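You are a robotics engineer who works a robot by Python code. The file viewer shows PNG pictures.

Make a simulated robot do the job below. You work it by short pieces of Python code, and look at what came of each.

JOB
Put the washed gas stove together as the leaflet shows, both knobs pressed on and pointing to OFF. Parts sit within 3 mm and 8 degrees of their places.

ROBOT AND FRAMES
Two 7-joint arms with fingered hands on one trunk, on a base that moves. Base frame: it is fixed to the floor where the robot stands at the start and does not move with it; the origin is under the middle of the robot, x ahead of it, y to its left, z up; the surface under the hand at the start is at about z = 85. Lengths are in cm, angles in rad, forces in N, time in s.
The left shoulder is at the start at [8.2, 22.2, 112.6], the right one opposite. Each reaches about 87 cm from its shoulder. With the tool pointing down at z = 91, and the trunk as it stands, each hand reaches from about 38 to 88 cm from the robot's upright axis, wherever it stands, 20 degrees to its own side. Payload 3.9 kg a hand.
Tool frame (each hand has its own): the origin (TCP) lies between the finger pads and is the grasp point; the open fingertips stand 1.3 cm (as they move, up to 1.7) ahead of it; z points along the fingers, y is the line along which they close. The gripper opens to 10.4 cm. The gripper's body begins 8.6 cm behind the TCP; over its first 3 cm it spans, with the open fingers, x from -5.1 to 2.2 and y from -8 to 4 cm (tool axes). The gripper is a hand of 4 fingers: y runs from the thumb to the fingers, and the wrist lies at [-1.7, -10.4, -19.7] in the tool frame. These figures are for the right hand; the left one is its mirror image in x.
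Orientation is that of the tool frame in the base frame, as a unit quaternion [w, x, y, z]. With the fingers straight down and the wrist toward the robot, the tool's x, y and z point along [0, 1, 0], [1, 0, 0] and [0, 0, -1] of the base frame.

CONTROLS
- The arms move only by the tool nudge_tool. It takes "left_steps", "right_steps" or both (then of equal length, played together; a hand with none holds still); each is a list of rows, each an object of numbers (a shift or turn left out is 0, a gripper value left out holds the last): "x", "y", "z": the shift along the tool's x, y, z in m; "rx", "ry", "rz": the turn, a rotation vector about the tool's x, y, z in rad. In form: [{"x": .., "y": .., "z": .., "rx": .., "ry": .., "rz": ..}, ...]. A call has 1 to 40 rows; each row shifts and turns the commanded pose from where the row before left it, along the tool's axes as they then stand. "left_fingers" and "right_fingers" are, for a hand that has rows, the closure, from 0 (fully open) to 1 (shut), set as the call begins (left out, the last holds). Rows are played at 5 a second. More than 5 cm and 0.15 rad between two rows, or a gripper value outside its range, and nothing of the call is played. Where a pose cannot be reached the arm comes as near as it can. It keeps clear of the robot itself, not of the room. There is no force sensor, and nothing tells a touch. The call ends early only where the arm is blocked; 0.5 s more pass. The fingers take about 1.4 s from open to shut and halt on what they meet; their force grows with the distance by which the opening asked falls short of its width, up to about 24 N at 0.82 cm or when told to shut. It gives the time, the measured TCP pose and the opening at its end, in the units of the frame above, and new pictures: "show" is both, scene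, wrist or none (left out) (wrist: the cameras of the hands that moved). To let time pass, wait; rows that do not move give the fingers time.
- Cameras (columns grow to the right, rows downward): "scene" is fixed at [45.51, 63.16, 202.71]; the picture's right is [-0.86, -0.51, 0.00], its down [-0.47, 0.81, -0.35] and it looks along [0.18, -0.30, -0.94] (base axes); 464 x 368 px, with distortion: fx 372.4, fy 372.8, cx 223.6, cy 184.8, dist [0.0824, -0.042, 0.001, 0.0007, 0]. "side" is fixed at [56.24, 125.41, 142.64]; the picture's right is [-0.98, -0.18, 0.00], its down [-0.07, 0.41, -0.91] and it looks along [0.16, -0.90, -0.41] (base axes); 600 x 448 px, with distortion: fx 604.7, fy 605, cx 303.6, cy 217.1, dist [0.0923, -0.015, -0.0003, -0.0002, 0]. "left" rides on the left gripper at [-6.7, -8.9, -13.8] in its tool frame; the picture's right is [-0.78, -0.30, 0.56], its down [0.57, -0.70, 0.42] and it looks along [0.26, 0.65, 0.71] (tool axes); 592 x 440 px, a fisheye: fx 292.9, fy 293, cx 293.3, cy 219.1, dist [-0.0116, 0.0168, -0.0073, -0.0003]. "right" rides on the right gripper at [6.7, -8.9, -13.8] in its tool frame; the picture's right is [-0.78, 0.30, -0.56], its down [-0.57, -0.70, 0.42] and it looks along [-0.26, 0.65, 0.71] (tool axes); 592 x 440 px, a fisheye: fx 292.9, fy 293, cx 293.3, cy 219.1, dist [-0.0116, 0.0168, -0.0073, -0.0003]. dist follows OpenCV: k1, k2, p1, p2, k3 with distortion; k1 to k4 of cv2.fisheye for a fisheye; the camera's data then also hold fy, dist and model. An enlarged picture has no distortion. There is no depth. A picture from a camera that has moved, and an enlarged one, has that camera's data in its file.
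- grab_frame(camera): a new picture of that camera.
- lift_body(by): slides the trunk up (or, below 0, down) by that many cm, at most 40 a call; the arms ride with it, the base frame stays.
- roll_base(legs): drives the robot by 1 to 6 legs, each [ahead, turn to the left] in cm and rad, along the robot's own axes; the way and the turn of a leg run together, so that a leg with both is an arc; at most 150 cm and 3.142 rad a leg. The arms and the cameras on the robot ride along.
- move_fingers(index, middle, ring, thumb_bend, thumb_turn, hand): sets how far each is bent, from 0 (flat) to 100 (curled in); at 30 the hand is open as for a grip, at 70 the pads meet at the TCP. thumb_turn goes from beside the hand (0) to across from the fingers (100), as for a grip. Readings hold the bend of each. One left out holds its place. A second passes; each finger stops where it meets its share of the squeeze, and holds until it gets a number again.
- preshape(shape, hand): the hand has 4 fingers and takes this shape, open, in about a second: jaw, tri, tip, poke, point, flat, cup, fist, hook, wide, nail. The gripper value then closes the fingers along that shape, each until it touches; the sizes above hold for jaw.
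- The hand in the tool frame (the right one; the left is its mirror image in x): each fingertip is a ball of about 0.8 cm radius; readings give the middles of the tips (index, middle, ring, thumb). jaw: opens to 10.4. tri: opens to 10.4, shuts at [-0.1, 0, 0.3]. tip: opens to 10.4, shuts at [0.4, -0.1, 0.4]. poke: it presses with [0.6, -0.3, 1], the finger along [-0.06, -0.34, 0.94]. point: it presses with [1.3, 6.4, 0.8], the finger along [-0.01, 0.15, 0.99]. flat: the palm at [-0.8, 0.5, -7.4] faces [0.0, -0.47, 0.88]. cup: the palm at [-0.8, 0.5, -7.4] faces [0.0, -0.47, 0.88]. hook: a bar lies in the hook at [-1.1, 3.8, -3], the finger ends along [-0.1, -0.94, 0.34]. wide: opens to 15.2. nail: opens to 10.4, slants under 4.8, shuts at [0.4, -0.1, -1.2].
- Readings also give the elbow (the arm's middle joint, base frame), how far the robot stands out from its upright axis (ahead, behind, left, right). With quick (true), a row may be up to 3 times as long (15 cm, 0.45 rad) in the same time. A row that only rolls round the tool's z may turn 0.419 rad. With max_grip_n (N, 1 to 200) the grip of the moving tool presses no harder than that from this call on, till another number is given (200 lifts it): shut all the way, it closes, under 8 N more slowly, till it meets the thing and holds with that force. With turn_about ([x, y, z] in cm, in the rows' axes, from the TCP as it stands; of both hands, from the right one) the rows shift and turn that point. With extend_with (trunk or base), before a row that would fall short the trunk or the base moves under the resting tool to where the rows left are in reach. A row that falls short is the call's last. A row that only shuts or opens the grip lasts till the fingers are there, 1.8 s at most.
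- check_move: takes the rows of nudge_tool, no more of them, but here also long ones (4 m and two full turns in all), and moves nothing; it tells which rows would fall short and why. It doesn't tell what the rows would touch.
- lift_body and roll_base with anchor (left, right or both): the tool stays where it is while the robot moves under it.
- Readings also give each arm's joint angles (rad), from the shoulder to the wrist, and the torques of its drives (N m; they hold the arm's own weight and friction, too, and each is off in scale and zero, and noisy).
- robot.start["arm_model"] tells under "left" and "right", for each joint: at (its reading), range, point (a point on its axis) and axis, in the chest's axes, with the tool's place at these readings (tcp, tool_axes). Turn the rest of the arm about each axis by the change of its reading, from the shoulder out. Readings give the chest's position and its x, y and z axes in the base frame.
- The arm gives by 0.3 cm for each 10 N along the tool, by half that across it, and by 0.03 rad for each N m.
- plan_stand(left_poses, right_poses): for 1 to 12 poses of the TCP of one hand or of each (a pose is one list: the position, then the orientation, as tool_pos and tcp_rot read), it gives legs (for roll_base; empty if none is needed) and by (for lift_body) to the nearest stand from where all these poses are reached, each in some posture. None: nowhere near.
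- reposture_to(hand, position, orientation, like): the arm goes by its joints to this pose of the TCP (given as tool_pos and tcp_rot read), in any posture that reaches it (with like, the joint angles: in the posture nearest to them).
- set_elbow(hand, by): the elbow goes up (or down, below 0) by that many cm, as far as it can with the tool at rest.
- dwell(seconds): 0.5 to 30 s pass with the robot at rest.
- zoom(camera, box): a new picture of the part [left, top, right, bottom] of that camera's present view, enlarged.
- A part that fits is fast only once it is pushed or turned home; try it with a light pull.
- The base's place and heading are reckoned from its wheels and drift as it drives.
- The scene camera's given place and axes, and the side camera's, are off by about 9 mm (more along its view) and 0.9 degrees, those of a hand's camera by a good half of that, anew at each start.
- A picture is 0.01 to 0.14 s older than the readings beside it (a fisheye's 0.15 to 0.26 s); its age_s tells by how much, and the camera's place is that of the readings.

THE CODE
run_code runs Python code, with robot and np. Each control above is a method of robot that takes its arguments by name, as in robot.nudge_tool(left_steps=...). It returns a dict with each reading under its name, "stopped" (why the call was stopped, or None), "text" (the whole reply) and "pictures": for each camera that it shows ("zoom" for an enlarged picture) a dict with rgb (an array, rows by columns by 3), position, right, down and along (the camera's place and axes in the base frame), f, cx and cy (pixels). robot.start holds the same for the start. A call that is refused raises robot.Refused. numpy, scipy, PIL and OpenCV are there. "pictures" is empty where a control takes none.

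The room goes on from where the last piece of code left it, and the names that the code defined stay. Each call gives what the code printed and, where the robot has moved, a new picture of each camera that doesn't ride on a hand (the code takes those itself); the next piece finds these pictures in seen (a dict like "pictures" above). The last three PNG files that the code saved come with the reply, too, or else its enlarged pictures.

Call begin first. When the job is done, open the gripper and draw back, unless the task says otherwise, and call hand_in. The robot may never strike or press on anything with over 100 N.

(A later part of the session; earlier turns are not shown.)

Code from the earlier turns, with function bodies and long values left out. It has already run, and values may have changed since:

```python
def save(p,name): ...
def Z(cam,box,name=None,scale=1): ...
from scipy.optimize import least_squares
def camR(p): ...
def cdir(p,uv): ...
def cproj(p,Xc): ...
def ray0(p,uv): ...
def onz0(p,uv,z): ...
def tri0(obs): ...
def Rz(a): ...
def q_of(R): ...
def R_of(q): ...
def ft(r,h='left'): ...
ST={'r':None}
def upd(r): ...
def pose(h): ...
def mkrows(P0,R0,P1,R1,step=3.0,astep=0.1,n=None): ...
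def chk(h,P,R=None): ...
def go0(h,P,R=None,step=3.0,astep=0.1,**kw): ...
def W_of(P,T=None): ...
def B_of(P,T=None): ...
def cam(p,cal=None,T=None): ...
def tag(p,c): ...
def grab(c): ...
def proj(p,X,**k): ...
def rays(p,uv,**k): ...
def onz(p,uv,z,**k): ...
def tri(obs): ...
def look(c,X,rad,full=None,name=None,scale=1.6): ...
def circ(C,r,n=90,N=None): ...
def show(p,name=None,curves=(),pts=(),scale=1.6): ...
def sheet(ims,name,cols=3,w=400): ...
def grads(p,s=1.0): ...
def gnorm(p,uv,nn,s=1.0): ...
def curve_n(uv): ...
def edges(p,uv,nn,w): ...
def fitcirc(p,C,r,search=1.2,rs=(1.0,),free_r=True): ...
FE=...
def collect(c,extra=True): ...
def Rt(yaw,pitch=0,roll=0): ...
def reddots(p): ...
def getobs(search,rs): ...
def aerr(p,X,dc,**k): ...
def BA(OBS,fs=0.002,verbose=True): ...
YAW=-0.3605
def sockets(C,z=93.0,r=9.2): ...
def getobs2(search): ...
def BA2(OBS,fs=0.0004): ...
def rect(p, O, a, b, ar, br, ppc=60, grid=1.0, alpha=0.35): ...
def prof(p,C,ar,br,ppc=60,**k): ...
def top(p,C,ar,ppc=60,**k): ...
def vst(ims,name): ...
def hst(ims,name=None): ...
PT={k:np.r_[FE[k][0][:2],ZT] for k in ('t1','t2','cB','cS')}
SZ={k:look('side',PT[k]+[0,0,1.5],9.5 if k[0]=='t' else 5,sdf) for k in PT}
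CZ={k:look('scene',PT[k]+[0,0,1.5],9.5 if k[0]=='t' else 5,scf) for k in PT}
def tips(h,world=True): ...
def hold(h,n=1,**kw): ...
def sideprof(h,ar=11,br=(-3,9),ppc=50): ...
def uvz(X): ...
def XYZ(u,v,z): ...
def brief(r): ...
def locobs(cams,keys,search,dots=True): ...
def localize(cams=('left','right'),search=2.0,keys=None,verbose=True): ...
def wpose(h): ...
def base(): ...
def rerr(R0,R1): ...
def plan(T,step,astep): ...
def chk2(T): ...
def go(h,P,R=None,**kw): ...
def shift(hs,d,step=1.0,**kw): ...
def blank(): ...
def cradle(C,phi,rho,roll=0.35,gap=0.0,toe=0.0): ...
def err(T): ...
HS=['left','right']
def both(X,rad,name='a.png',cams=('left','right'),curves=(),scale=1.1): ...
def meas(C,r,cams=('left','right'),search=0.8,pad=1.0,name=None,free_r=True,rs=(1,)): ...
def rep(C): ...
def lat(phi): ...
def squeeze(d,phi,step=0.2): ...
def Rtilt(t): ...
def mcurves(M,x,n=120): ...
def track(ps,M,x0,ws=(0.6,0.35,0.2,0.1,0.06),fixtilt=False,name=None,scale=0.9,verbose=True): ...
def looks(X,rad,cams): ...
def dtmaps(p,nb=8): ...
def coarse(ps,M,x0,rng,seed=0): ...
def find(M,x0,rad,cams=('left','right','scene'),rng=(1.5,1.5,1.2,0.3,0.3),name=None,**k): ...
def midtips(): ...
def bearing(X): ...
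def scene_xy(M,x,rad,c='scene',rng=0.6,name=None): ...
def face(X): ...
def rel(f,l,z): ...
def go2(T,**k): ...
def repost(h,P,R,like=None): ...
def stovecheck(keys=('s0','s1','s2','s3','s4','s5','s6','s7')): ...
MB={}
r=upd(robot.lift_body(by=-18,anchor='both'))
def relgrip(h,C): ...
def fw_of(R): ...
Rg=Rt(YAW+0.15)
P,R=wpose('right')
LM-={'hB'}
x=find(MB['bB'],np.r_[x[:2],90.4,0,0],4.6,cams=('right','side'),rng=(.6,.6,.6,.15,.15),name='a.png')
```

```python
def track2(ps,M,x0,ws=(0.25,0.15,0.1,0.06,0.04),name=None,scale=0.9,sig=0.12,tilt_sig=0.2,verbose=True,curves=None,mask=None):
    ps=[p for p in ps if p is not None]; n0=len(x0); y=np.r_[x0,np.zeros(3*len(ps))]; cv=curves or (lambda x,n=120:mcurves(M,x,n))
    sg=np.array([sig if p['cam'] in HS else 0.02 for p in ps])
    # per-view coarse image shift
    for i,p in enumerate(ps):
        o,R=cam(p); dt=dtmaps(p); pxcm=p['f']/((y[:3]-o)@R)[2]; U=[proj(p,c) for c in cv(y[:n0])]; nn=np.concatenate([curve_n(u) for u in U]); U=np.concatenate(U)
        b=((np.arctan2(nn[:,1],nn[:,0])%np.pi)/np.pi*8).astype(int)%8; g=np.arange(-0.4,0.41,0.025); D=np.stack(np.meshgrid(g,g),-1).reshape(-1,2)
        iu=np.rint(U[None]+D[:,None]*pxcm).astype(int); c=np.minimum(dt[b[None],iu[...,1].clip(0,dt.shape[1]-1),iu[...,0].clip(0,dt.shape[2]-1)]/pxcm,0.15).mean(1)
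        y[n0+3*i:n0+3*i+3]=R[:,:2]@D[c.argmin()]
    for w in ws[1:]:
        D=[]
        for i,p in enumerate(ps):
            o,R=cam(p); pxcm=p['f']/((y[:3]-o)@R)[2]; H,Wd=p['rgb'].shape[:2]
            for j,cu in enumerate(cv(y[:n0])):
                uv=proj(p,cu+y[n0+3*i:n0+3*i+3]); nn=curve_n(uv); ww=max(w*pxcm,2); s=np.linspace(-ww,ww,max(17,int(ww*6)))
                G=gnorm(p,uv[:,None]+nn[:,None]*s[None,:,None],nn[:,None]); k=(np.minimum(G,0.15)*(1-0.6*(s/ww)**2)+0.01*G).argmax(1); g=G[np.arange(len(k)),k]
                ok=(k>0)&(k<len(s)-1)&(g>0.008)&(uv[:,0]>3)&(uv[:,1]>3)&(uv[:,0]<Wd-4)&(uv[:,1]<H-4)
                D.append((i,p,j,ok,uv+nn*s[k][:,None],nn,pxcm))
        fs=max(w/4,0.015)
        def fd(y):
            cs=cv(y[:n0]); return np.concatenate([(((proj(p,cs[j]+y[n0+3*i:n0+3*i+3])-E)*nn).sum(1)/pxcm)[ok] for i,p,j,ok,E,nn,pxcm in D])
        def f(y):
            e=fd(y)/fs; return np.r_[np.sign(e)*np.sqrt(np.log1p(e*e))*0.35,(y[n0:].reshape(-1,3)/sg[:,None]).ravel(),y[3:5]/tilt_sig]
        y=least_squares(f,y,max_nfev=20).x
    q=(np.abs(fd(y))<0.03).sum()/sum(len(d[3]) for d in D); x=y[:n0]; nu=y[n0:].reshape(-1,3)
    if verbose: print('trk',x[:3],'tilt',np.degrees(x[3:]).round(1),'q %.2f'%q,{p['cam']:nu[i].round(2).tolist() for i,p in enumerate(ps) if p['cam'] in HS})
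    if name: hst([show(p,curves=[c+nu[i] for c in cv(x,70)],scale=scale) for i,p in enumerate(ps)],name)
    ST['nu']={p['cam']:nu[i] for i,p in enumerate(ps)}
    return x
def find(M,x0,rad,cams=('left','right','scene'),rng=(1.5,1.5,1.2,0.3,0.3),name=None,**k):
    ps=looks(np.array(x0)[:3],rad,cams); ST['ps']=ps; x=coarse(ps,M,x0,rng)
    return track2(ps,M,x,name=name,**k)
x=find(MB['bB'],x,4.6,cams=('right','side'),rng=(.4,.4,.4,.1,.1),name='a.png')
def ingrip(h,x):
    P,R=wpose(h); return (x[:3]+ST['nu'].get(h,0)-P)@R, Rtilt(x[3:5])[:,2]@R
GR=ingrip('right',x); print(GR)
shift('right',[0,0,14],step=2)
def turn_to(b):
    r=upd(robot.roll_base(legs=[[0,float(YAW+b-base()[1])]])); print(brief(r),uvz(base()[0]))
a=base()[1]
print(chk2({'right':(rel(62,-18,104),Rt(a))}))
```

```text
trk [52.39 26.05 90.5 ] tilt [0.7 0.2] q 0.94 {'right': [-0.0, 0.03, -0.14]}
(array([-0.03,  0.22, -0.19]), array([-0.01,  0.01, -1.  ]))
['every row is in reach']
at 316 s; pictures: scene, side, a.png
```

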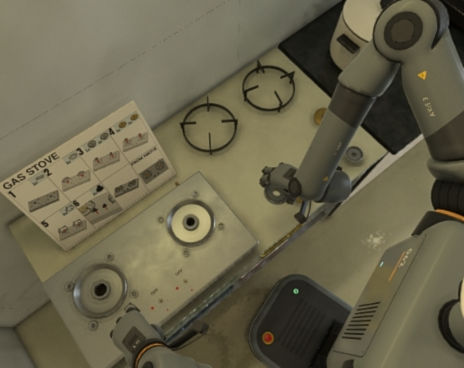

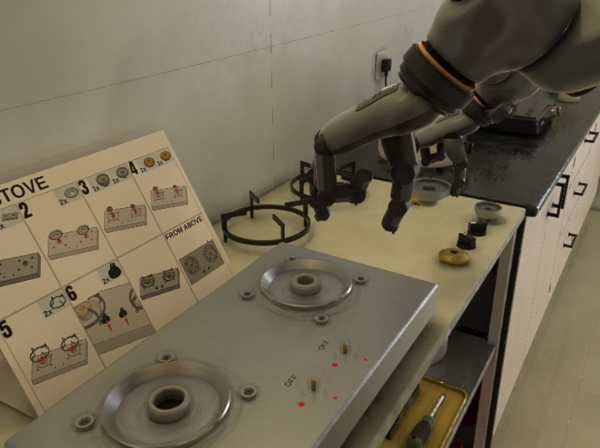

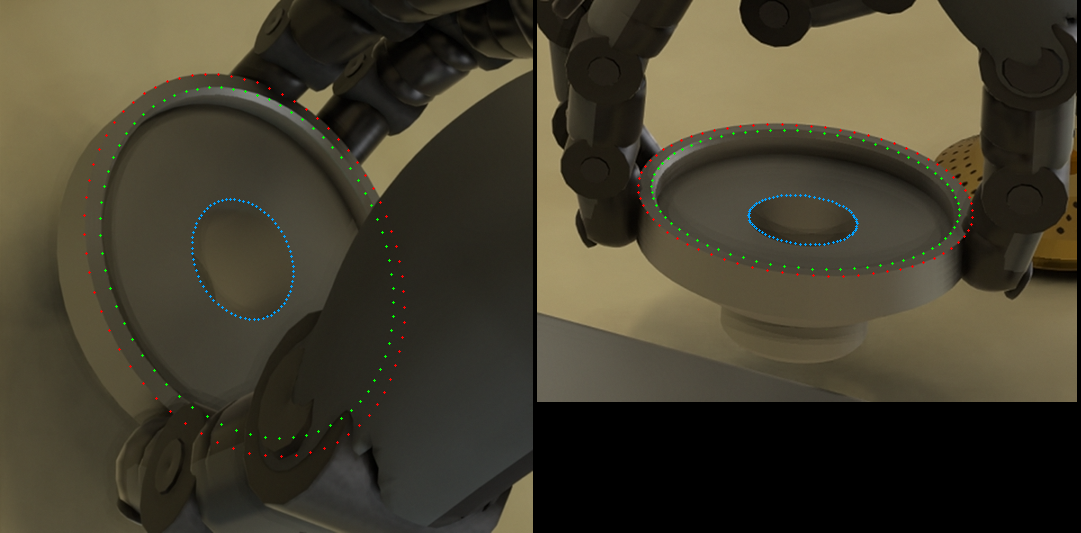

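```python
go('right',rel(62,-18,104),Rt(a),fix=0)
turn_to(np.radians(57))
O=localize(search=1.5,verbose=False)
def over(h,X,R,GR=None,**k):
    g=(GR or globals()['GR'])[0]; return go(h,np.array(X,float)-R@g,R,**k)
B=FE['bL'][0]; Rp=Rt(base()[1]-0.1)
over('right',B+[0,0,3.4+2.5],Rp,step=2)
print(ST['r']['right_joint angles'],ST['r']['chest position'])
P,R=wpose('right'); x=find(MB['bB'],np.r_[P+R@GR[0],0,0],4.6,cams=('right','side','scene'),rng=(.6,.6,.6,.1,.1),name='a.png'); print(x[:3]-B,ingrip('right',x))
hst([show(look('side',B+[0,0,3],9),scale=1.2),show(look('scene',B+[0,0,3],9),scale=1.2)],'b.png')
```

```text
go {'right': ([0.14, 0.2, -0.04], 0.003)}
['robot x, y, heading: [13.76, 46.41, 0.64]'] [[48.98 -3.15  0.  ]]
T [0.5885, 0.5509, -0.0006] shift [ 0.12 -0.17] n 8 med err 0.02
go {'right': ([0.25, -0.05, 0.08], 0.009)}
[1.545, 0.75, -2.115, 1.093, -1.731, 0.447, -2.04] [13.89, 46.35, 139.12]
trk [ 81.97  73.14 100.18] tilt [0.9 1. ] q 0.84 {'right': [0.05, -0.08, -0.06]}
[0.21 0.1  6.07] (array([ 0.02,  0.27, -0.21]), array([-0.01,  0.01, -1.  ]))
at 323 s; pictures: scene, side, a.png, b.png
```

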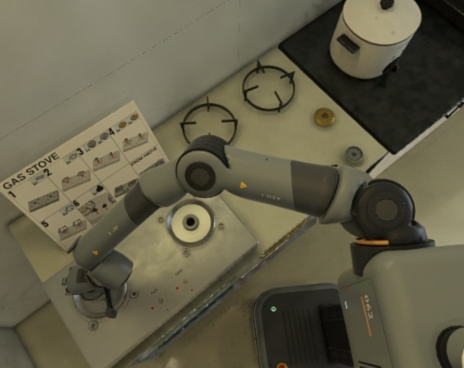

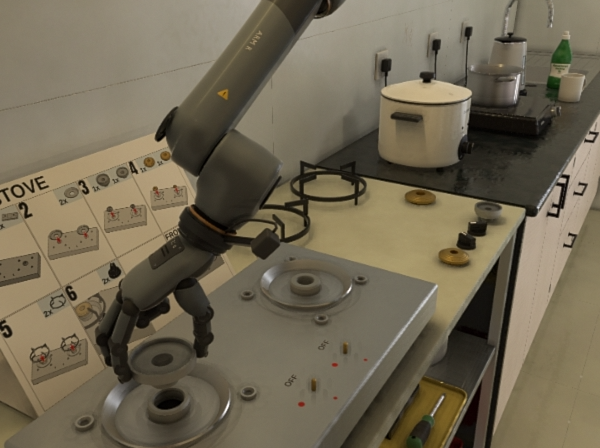

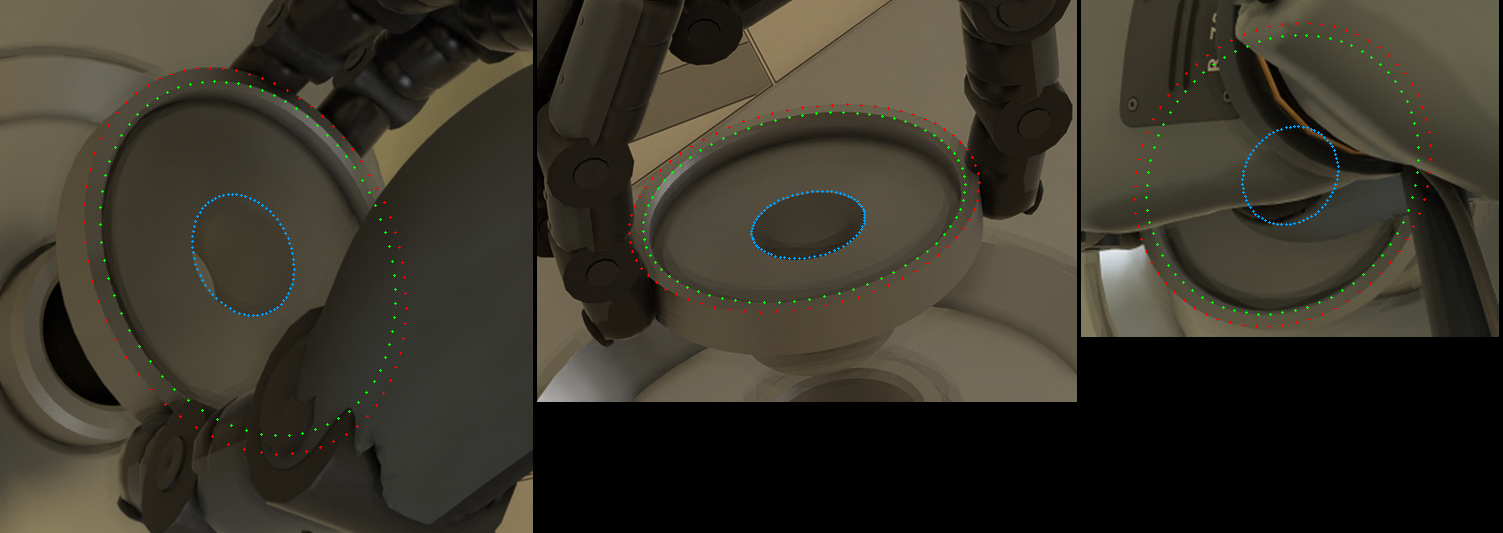

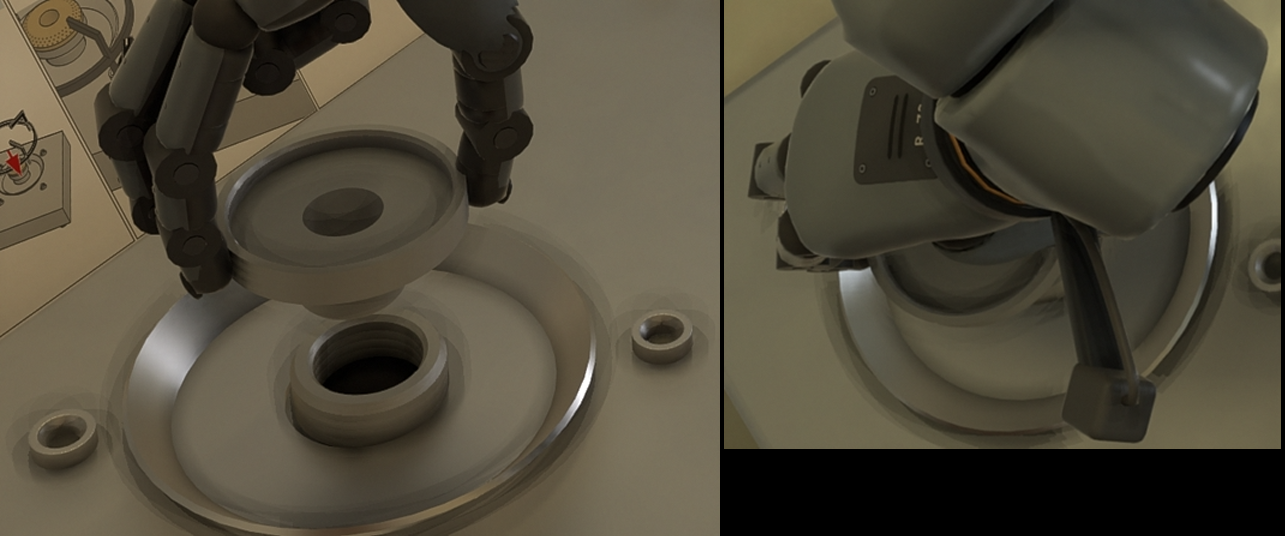

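```python
def foot(x,hgt): return x[:3]-Rtilt(x[3:5])[:,2]*hgt
def servo(h,M,x,hgt,target,rad,cams,name=None,step=0.4,rng=(.4,.4,.4,.08,.08)):
    d=np.array(target)-foot(x,hgt); shift(h,d,step=step); upd(robot.dwell(seconds=0.5))
    x=find(M,np.r_[x[:3]+d,x[3:]],rad,cams=cams,rng=rng,name=name); print('  foot-target',foot(x,hgt)-target); return x
C3=('right','side','scene')
x=servo('right',MB['bB'],x,3.4,B+[0,0,0.4],4.6,C3)
if np.linalg.norm((foot(x,3.4)-B)[:2])>0.1: x=servo('right',MB['bB'],x,3.4,B+[0,0,0.3],4.6,C3)
x=servo('right',MB['bB'],x,3.4,B+[0,0,-0.6],4.6,C3,step=0.2,name='a.png'); print(ft(ST['r'],'right'))
p=look('side',B+[0,0,2],7,name='b.png',scale=1.3)
```

```text
trk [81.72 73.08 97.97] tilt [1.2 1.4] q 0.81 {'right': [-0.07, -0.12, -0.09]}
  foot-target [-0.13  0.11  0.06]
trk [81.74 72.95 97.8 ] tilt [0.9 0.9] q 0.85 {'right': [0.0, -0.12, -0.13]}
  foot-target [-0.07 -0.03 -0.01]
trk [81.82 73.06 96.95] tilt [1.1 1. ] q 0.86 {'right': [0.01, -0.14, -0.1]}
  foot-target [0.   0.09 0.05]
([[1.1, 4.29, 0.36], [-1.06, 4.28, 0.44], [-3.03, -0.41, -6.51], [0.03, -3.91, 0.31]], [42.0, 42.0, 100.0, 46.0, 99.0], 6.62)
at 329 s; pictures: scene, side, a.png, b.png
```

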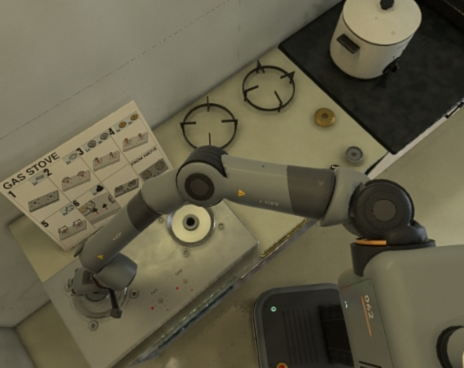

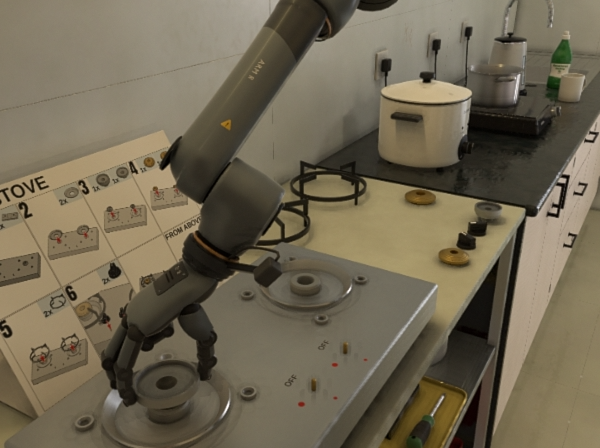

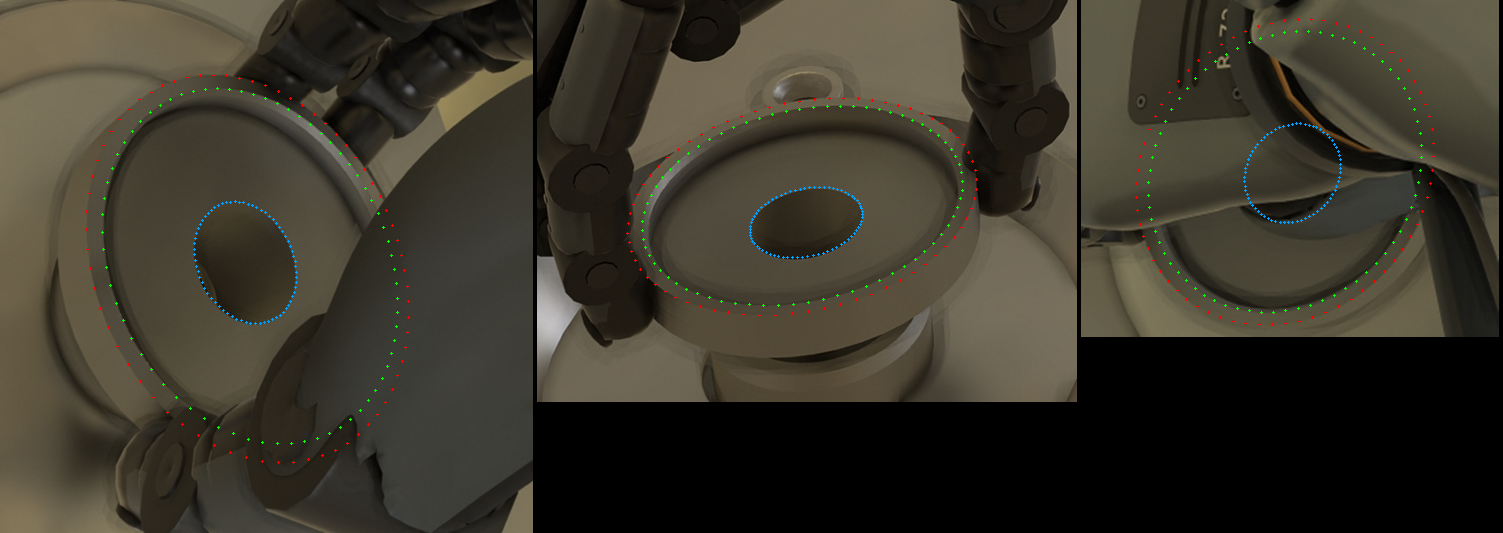

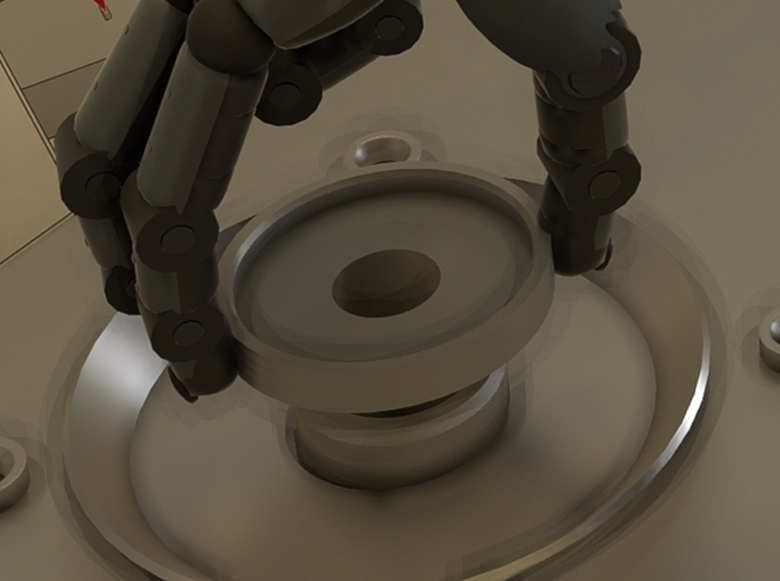

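```python
x=servo('right',MB['bB'],x,3.4,B+[0,0,-1.35],4.6,C3,step=0.15); print(ft(ST['r'],'right'))
hold('right',5,right_fingers=0.05); print(ft(ST['r'],'right'))
shift('right',[0,0,9],step=1.2)
x=find(MB['bB'],np.r_[B[:2],96.3,0,0],4.6,cams=C3,rng=(.4,.4,.6,.08,.08),name='a.png'); print(x[:3]-B)
p=look('side',B+[0,0,1],7,name='b.png',scale=1.3)
```

```text
trk [81.82 73.   96.32] tilt [1.4 1.3] q 0.84 {'right': [-0.06, -0.1, -0.17]}
  foot-target [-0.02  0.05  0.16]
([[1.1, 4.29, 0.36], [-1.06, 4.28, 0.44], [-3.03, -0.41, -6.51], [0.03, -3.91, 0.31]], [42.0, 42.0, 100.0, 46.0, 99.0], 6.62)
([[1.21, 5.59, 0.5], [-1.11, 5.76, 0.48], [-3.03, -0.73, -5.41], [-0.1, -5.86, 0.19]], [32.0, 31.0, 95.0, 34.0, 98.0], 9.52)
trk [81.74 72.96 96.12] tilt [0.1 0. ] q 0.90 {'right': [-0.13, -0.1, 0.07]}
[-0.02 -0.07  2.01]
at 335 s; pictures: scene, side, a.png, b.png
```

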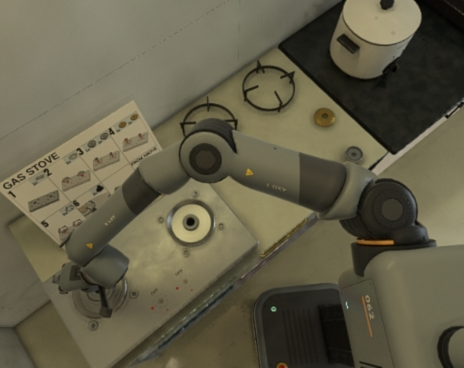

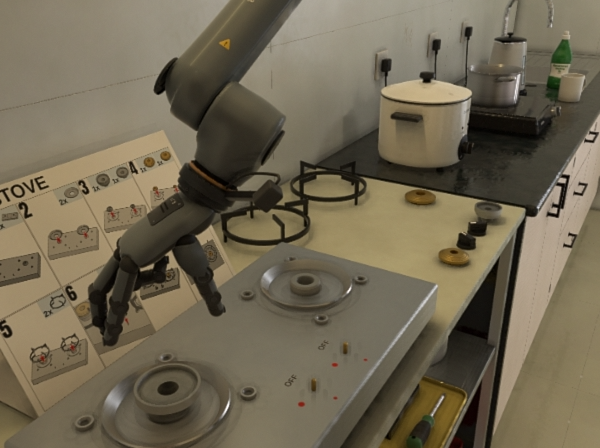

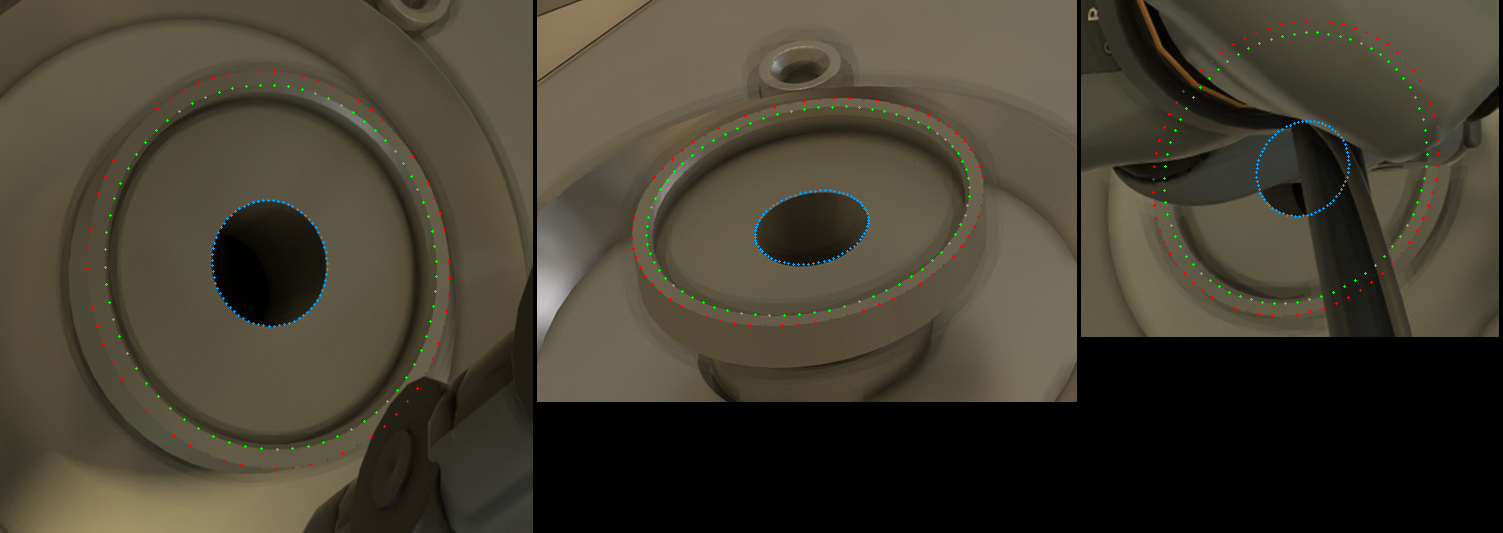

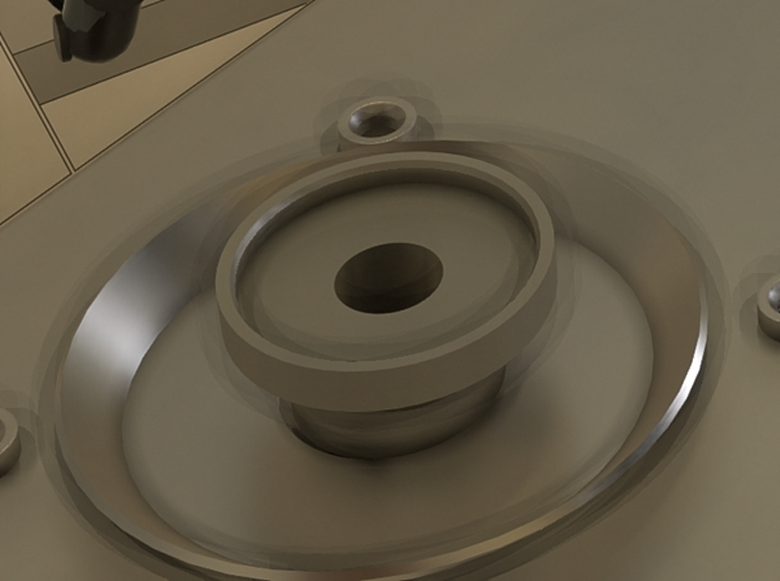

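```python
BODY={'L':x.copy()}
a=base()[1]; go('right',rel(55,-20,106),Rt(a),fix=0)
turn_to(np.radians(-18))
O=localize(search=1.5,verbose=False)
Rg=Rt(YAW-0.35)
go('right',PT['bS']+[0,0,9],Rg,step=2.5,right_fingers=0.12); print(ST['r']['right_joint angles'],ft(ST['r'],'right'))
x=find(MB['bS'],np.r_[PT['bS'][:2],88.4,0,0],3.8,cams=('right',),rng=(.8,.8,.3,.01,.01),tilt_sig=0.003); print(x[:2]-PT['bS'][:2])
go('right',np.r_[x[:2],88.05]+0.07*fw_of(Rg),Rg,step=1.0,tol=0.1)
x=find(MB['bS'],np.r_[PT['bS'][:2],88.4,0,0],3.8,cams=('right',),rng=(.8,.8,.4,.01,.01),tilt_sig=0.003); print('in tool',ingrip('right',x))
hst([show(look('right',x[:3],7),scale=1.1),show(look('side',x[:3],8),scale=1.3)],'a.png')
```

```text
go {'right': ([-0.13, 0.24, 0.14], 0.008)}
['robot x, y, heading: [13.42, 46.2, -0.685]'] [[48.69 -3.35  0.  ]]
T [0.6298, 0.3821, 0.0032] shift [-0.03  0.05] n 8 med err 0.048
go {'right': ([-0.12, -0.04, -0.12], 0.007)}
[1.435, 1.145, -2.107, 1.843, -2.717, 0.635, -1.29] ([[1.16, 5.41, 0.46], [-1.11, 5.47, 0.35], [-3.03, -0.73, -5.41], [-0.04, -5.38, 0.3]], [35.0, 35.0, 95.0, 33.0, 98.0], 9.21)
trk [37.88 -4.84 88.47] tilt [0. 0.] q 0.97 {'right': [-0.0, 0.0, -0.0]}
[-0.   -0.25]
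go {'right': ([-0.1, -0.11, 0.07], 0.007)}
trk [37.72 -5.07 88.17] tilt [ 0.1 -0. ] q 0.89 {'right': [-0.0, 0.0, -0.0]}
in tool (array([-0.12, -0.04, -0.05]), array([-0.01,  0.  , -1.  ]))
at 345 s; pictures: scene, side, a.png
```

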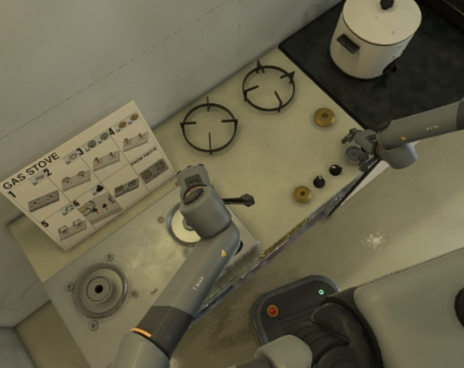

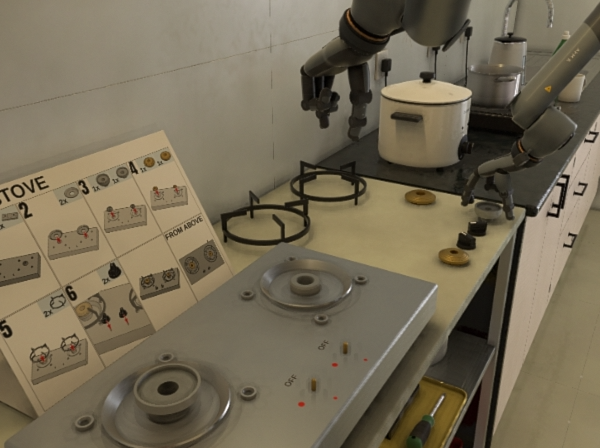

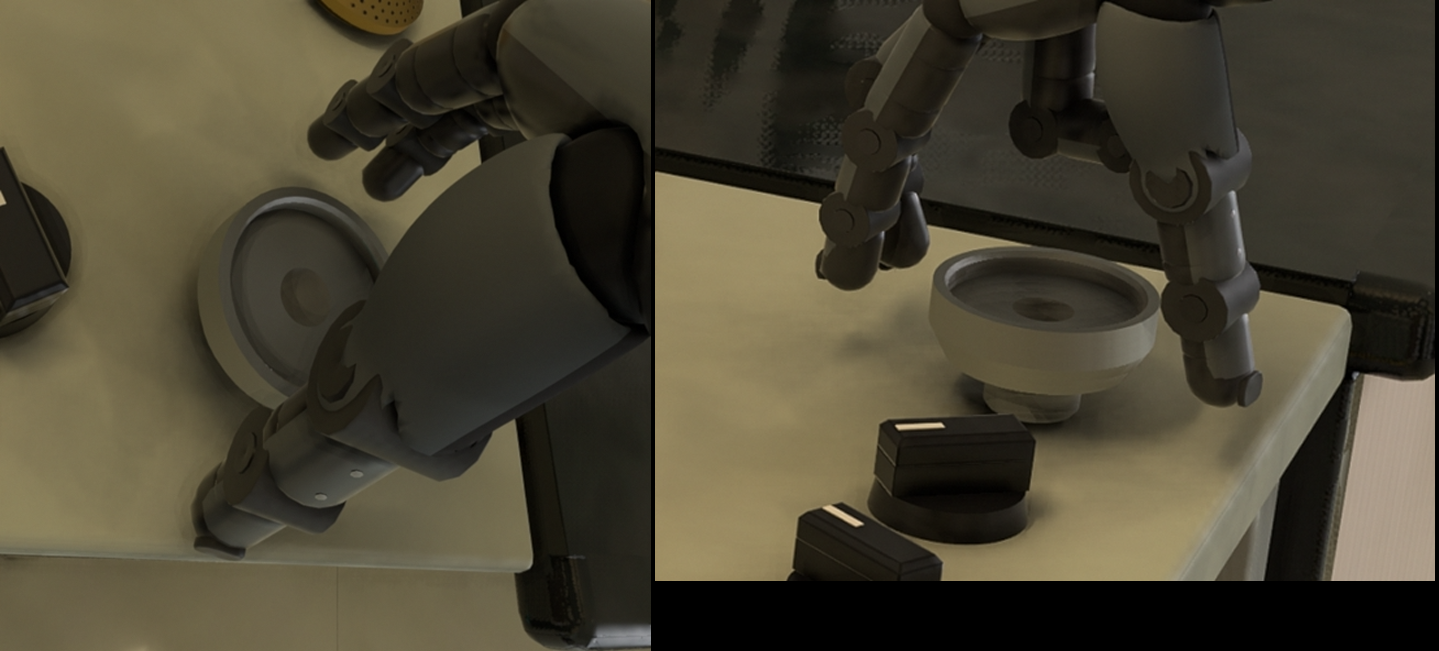

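```python
P,R=wpose('right'); shift('right',R@np.array([-0.1,-0.1,0.2]))
hold('right',8,right_fingers=1.0,max_grip_n=12); print(ft(ST['r'],'right')); LM-={'hS'}
shift('right',[0,0,2],step=0.5); print(ft(ST['r'],'right'))
x=find(MB['bS'],np.r_[x[:2],90.3,0,0],3.8,cams=('right','side'),rng=(.7,.7,.6,.15,.15),name='a.png'); GR=ingrip('right',x); print(GR)
shift('right',[0,0,14],step=2)
```

```text
([[0.86, 2.84, 0.42], [-1.07, 2.79, 0.36], [-2.99, -0.57, -6.33], [0.03, -3.78, 0.3]], [53.0, 55.0, 100.0, 50.0, 100.0], 4.73)
([[0.86, 2.84, 0.42], [-1.07, 2.79, 0.36], [-3.02, -0.5, -6.39], [0.03, -3.78, 0.3]], [53.0, 55.0, 100.0, 51.0, 100.0], 4.73)
trk [37.6  -4.81 90.32] tilt [-0.4  1. ] q 0.88 {'right': [-0.04, -0.03, -0.01]}
(array([-0.  , -0.45, -0.43]), array([ 0.01,  0.01, -1.  ]))
at 352 s; pictures: scene, side, a.png
```

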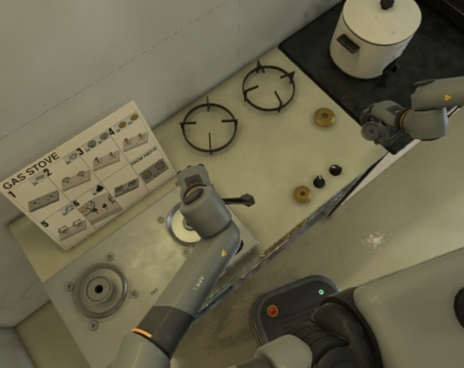

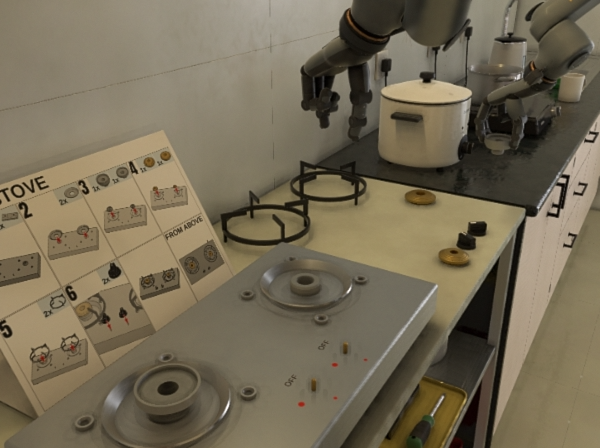

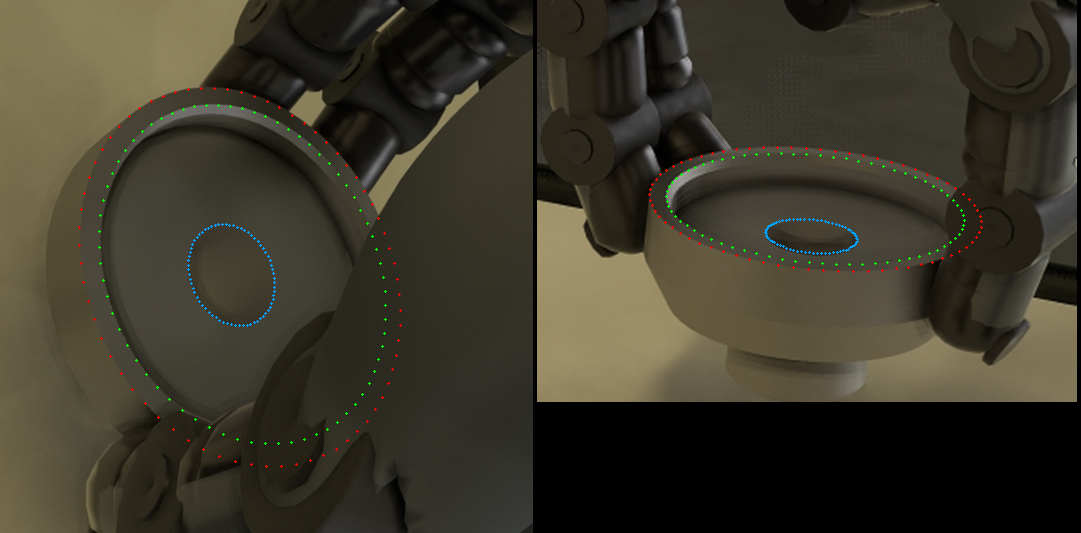

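```python
a=base()[1]; go('right',rel(53,-21,104),Rt(a-0.1),fix=0)
turn_to(np.radians(40))
O=localize(search=1.5,verbose=False)
B=FE['bR'][0]; Rp=Rt(base()[1]-0.1)
over('right',B+[0,0,3.4+2.0],Rp,step=2)
P,R=wpose('right'); x=find(MB['bS'],np.r_[P+R@GR[0],0,0],3.8,cams=C3,rng=(.6,.6,.6,.1,.1)); print(x[:3]-B,ingrip('right',x))
x=servo('right',MB['bS'],x,3.4,B+[0,0,0.4],3.8,C3,name='a.png')
if np.linalg.norm((foot(x,3.4)-B)[:2])>0.1: x=servo('right',MB['bS'],x,3.4,B+[0,0,0.3],3.8,C3,name='a.png')
p=look('side',B+[0,0,2],7,name='b.png',scale=1.3)
```

```text
go {'right': ([-0.02, 0.01, 0.32], 0.009)}
['robot x, y, heading: [13.65, 45.99, 0.337]'] [[48.42 -3.15  0.  ]]
T [0.5108, 1.0098, -0.0024] shift [0.25 0.24] n 13 med err 0.091
go {'right': ([0.09, 0.17, 0.1], 0.01)}
trk [70.88 44.16 99.74] tilt [-0.4  0.9] q 0.85 {'right': [0.04, 0.19, -0.07]}
[0.06 0.17 5.64] (array([ 0.18, -0.39, -0.49]), array([ 0.01,  0.01, -1.  ]))
trk [70.97 43.93 97.99] tilt [-0.4  0.8] q 0.83 {'right': [-0.02, 0.15, -0.03]}
  foot-target [ 0.11 -0.09  0.09]
trk [70.94 44.02 97.83] tilt [0.2 1.3] q 0.80 {'right': [-0.11, 0.13, -0.03]}
  foot-target [0.04 0.04 0.02]
at 361 s; pictures: scene, side, a.png, b.png
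```

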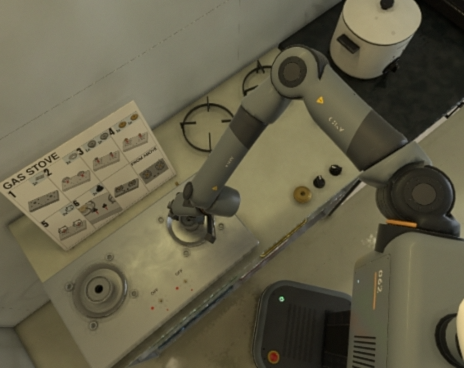

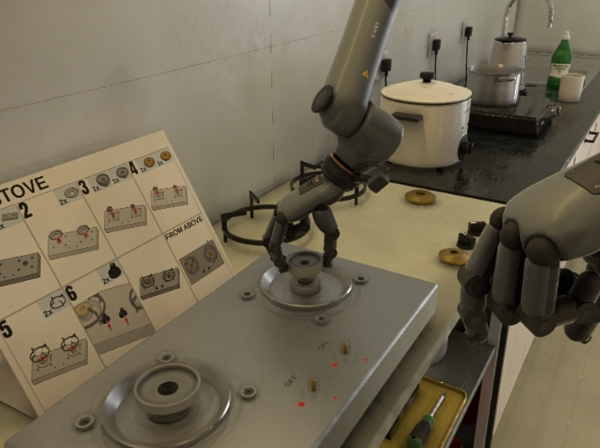

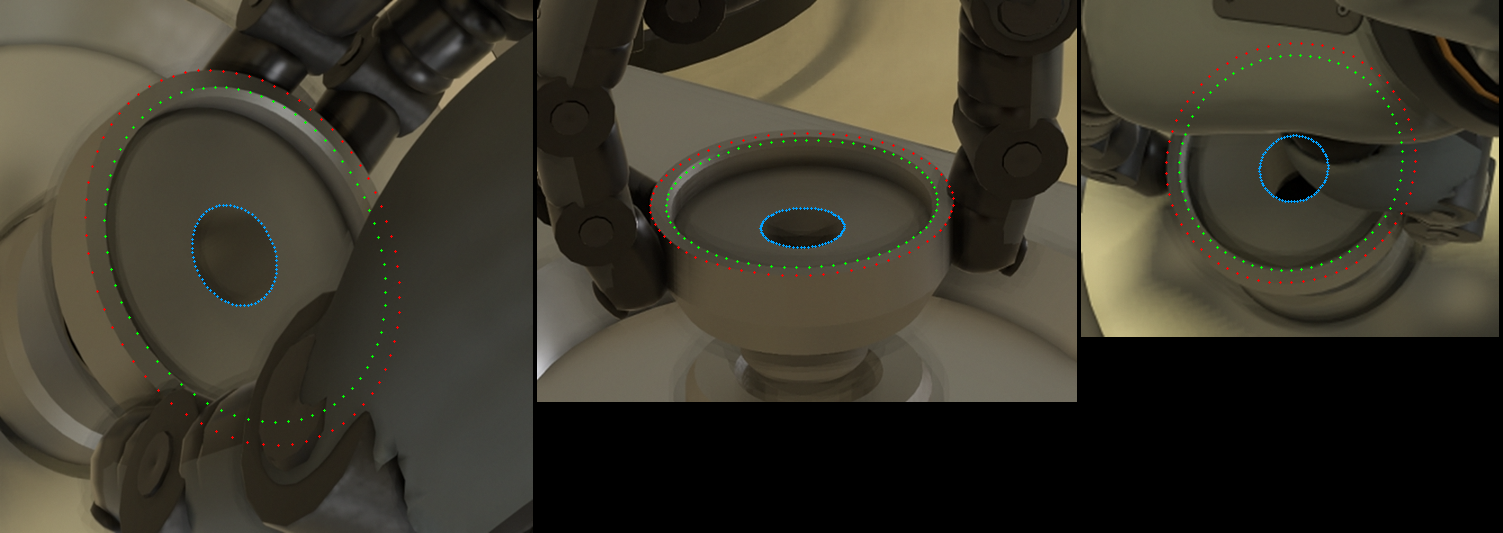

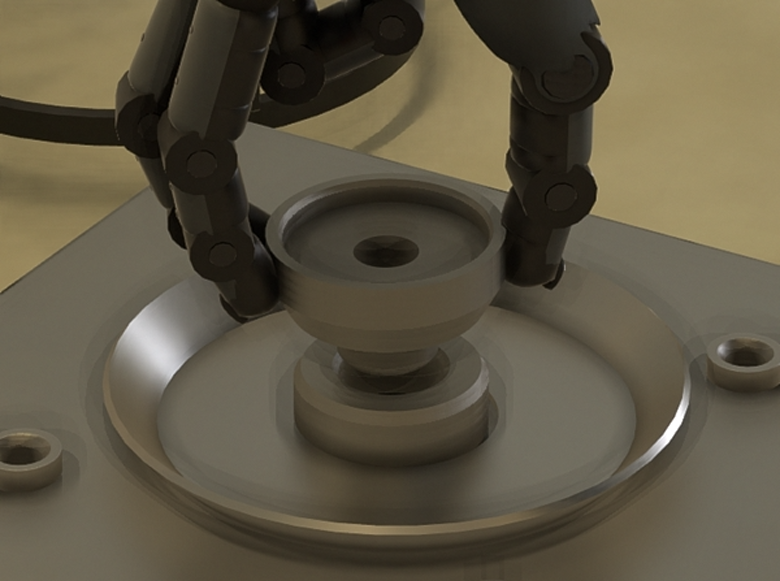

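```python
x=servo('right',MB['bS'],x,3.4,B+[0,0,-0.6],3.8,C3,step=0.2)
assert abs(foot(x,3.4)[2]-(B[2]-0.6))<0.3
x=servo('right',MB['bS'],x,3.4,B+[0,0,-1.45],3.8,C3,step=0.15); print(ft(ST['r'],'right'))
hold('right',5,right_fingers=0.15); print(ft(ST['r'],'right'))
shift('right',[0,0,9],step=1.2)
x=find(MB['bS'],np.r_[B[:2],96.2,0,0],3.8,cams=C3,rng=(.4,.4,.6,.08,.08),name='a.png'); print(x[:3]-B); BODY['R']=x.copy()
p=look('side',B+[0,0,1],7,name='b.png',scale=1.3)
MC={'cB':[(2.7,0),(1.2,0),(3.7,-0.7)],'cS':[(1.91,0),(0.8,0),(2.9,-0.7)]}
for k in MC: track2([SZ[k],CZ[k]],MC[k],np.r_[PT[k][:2],86.8,0,0],name=k+'.png')
```

```text
trk [70.79 43.91 96.87] tilt [0.6 1. ] q 0.85 {'right': [-0.07, -0.02, -0.06]}
  foot-target [-0.09 -0.05 -0.04]
trk [70.91 43.96 96.09] tilt [0.8 1. ] q 0.79 {'right': [-0.12, 0.16, -0.07]}
  foot-target [0.03 0.02 0.04]
([[0.86, 2.84, 0.42], [-1.02, 2.75, 0.43], [-3.02, -0.5, -6.39], [0.03, -3.78, 0.3]], [53.0, 55.0, 100.0, 51.0, 99.0], 4.66)
([[1.25, 5.17, 0.4], [-1.11, 5.18, 0.45], [-2.99, -0.72, -5.41], [0.0, -5.3, 0.26]], [36.0, 36.0, 95.0, 36.0, 98.0], 8.88)
trk [70.87 43.97 96.11] tilt [0.1 0.1] q 0.98 {'right': [-0.05, 0.19, -0.03]}
[ 0.05 -0.02  2.  ]
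trk [ 52.51 -13.9   86.82] tilt [0.2 0. ] q 0.96 {}
trk [46.08 15.96 86.83] tilt [0.2 0.1] q 0.97 {}
at 370 s; pictures: scene, side, b.png, cB.png, cS.png
```

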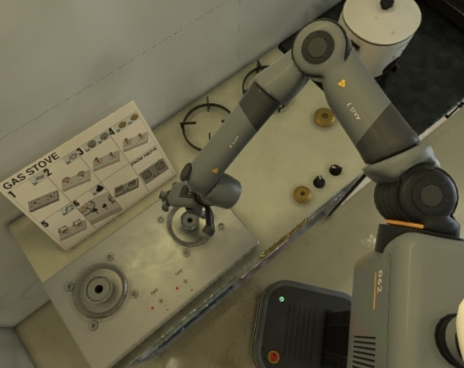

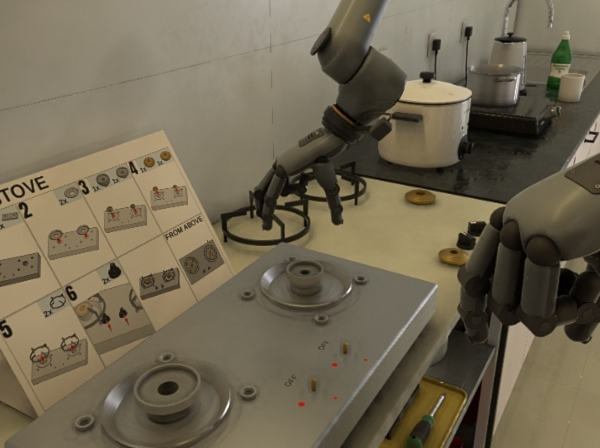

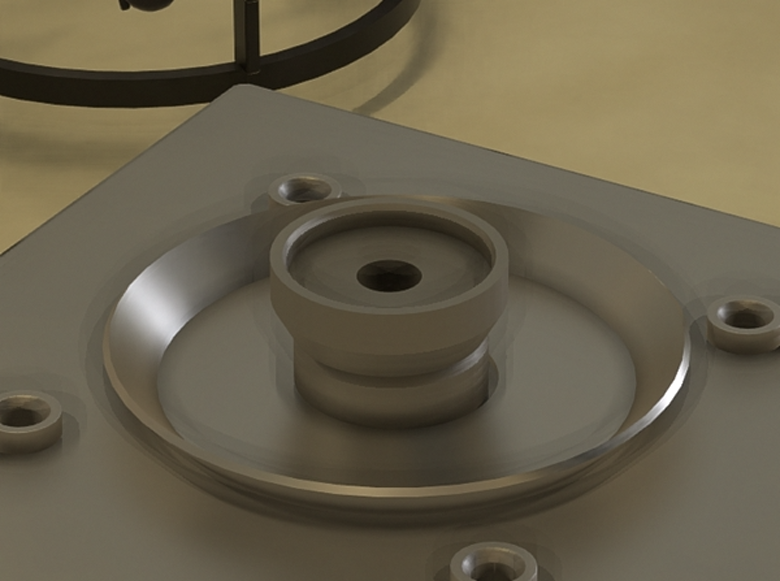

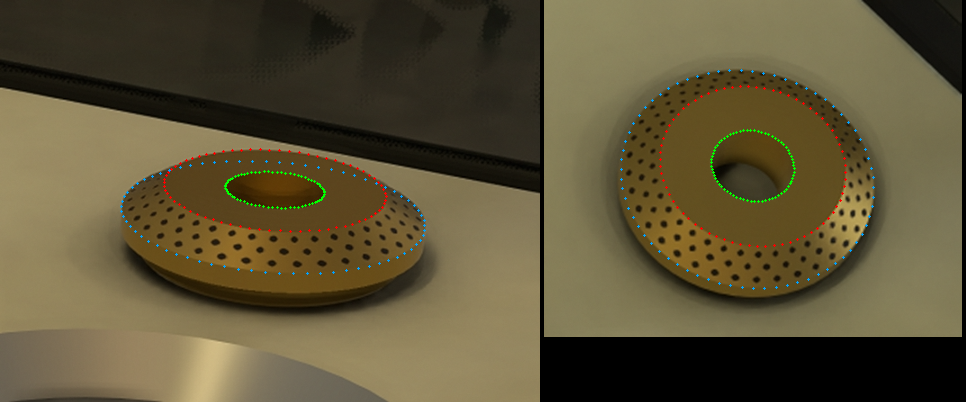

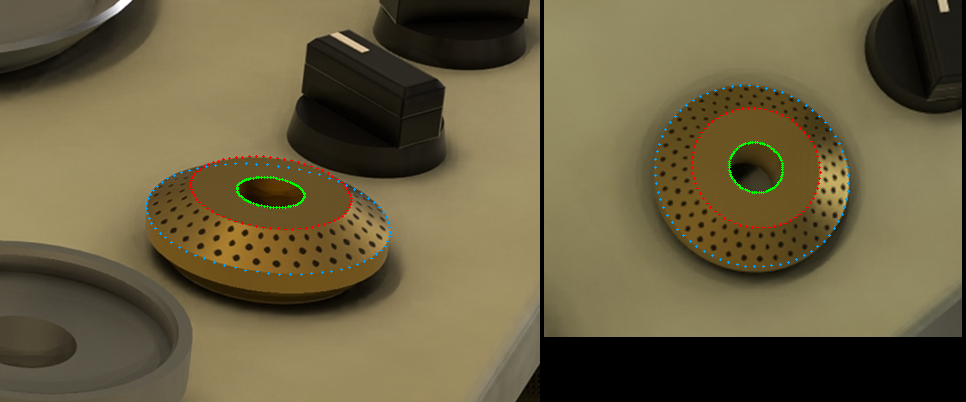

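```python
def pick_prep(k,M,r,ztop,ztcp,bear,yaw,fing):
    a=base()[1]; go('right',rel(55,-20,106),Rt(a),fix=0,quiet=True)
    turn_to(np.radians(bear)); localize(search=1.5,verbose=False)
    Rg=Rt(YAW+np.radians(yaw))
    go('right',PT[k]+[0,0,14],Rg,step=2.5,right_fingers=fing,fix=0,quiet=True)
    go('right',PT[k]+[0,0,5],Rg,step=2); print(ST['r']['right_joint angles'],ft(ST['r'],'right'))
    x=find(M,np.r_[PT[k][:2],ztop,0,0],r+0.9,cams=('right',),rng=(.8,.8,.3,.01,.01),tilt_sig=0.003); print(x[:3]-np.r_[PT[k][:2],ztop])
    go('right',np.r_[x[:2],ztcp+0.4]+0.07*fw_of(Rg),Rg,step=0.8,tol=0.1)
    x=find(M,np.r_[PT[k][:2],ztop,0,0],r+0.9,cams=('right',),rng=(.8,.8,.4,.01,.01),tilt_sig=0.003); g=ingrip('right',x); print('in tool',g,'tcp z',wpose('right')[0][2])
    hst([show(look('right',x[:3],7),scale=1.1),show(look('side',x[:3],8),scale=1.3)],'a.png')
    return x,g
x,g=pick_prep('cB',MC['cB'],3.7,86.8,86.38,-18,-25,0.0)
```

```text
['robot x, y, heading: [13.9, 46.42, -0.651]'] [[49.47 -3.13  0.  ]]
T [0.4621, 0.535, -0.0019] shift [-0.06 -0.44] n 8 med err 0.025
go {'right': ([-0.01, -0.13, -0.07], 0.003)}
[1.288, 0.716, -2.04, 0.915, -1.899, 0.342, -1.986] ([[1.18, 5.93, 0.19], [-1.07, 5.98, 0.37], [-2.99, -0.72, -5.41], [0.0, -6.06, 0.11]], [31.0, 30.0, 95.0, 36.0, 98.0], 9.37)
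trk [ 52.45 -14.11  86.65] tilt [-0. -0.] q 0.94 {'right': [-0.0, 0.0, -0.0]}
[-0.08 -0.2  -0.15]
go {'right': ([0.02, 0.02, 0.07], 0.003)}
trk [ 52.33 -14.13  86.78] tilt [-0.1 -0.1] q 0.89 {'right': [-0.0, 0.0, -0.0]}
in tool (array([-0.12, -0.14,  0.07]), array([ 0., -0., -1.])) tcp z 86.84999999999998
at 386 s; pictures: scene, side, a.png
```

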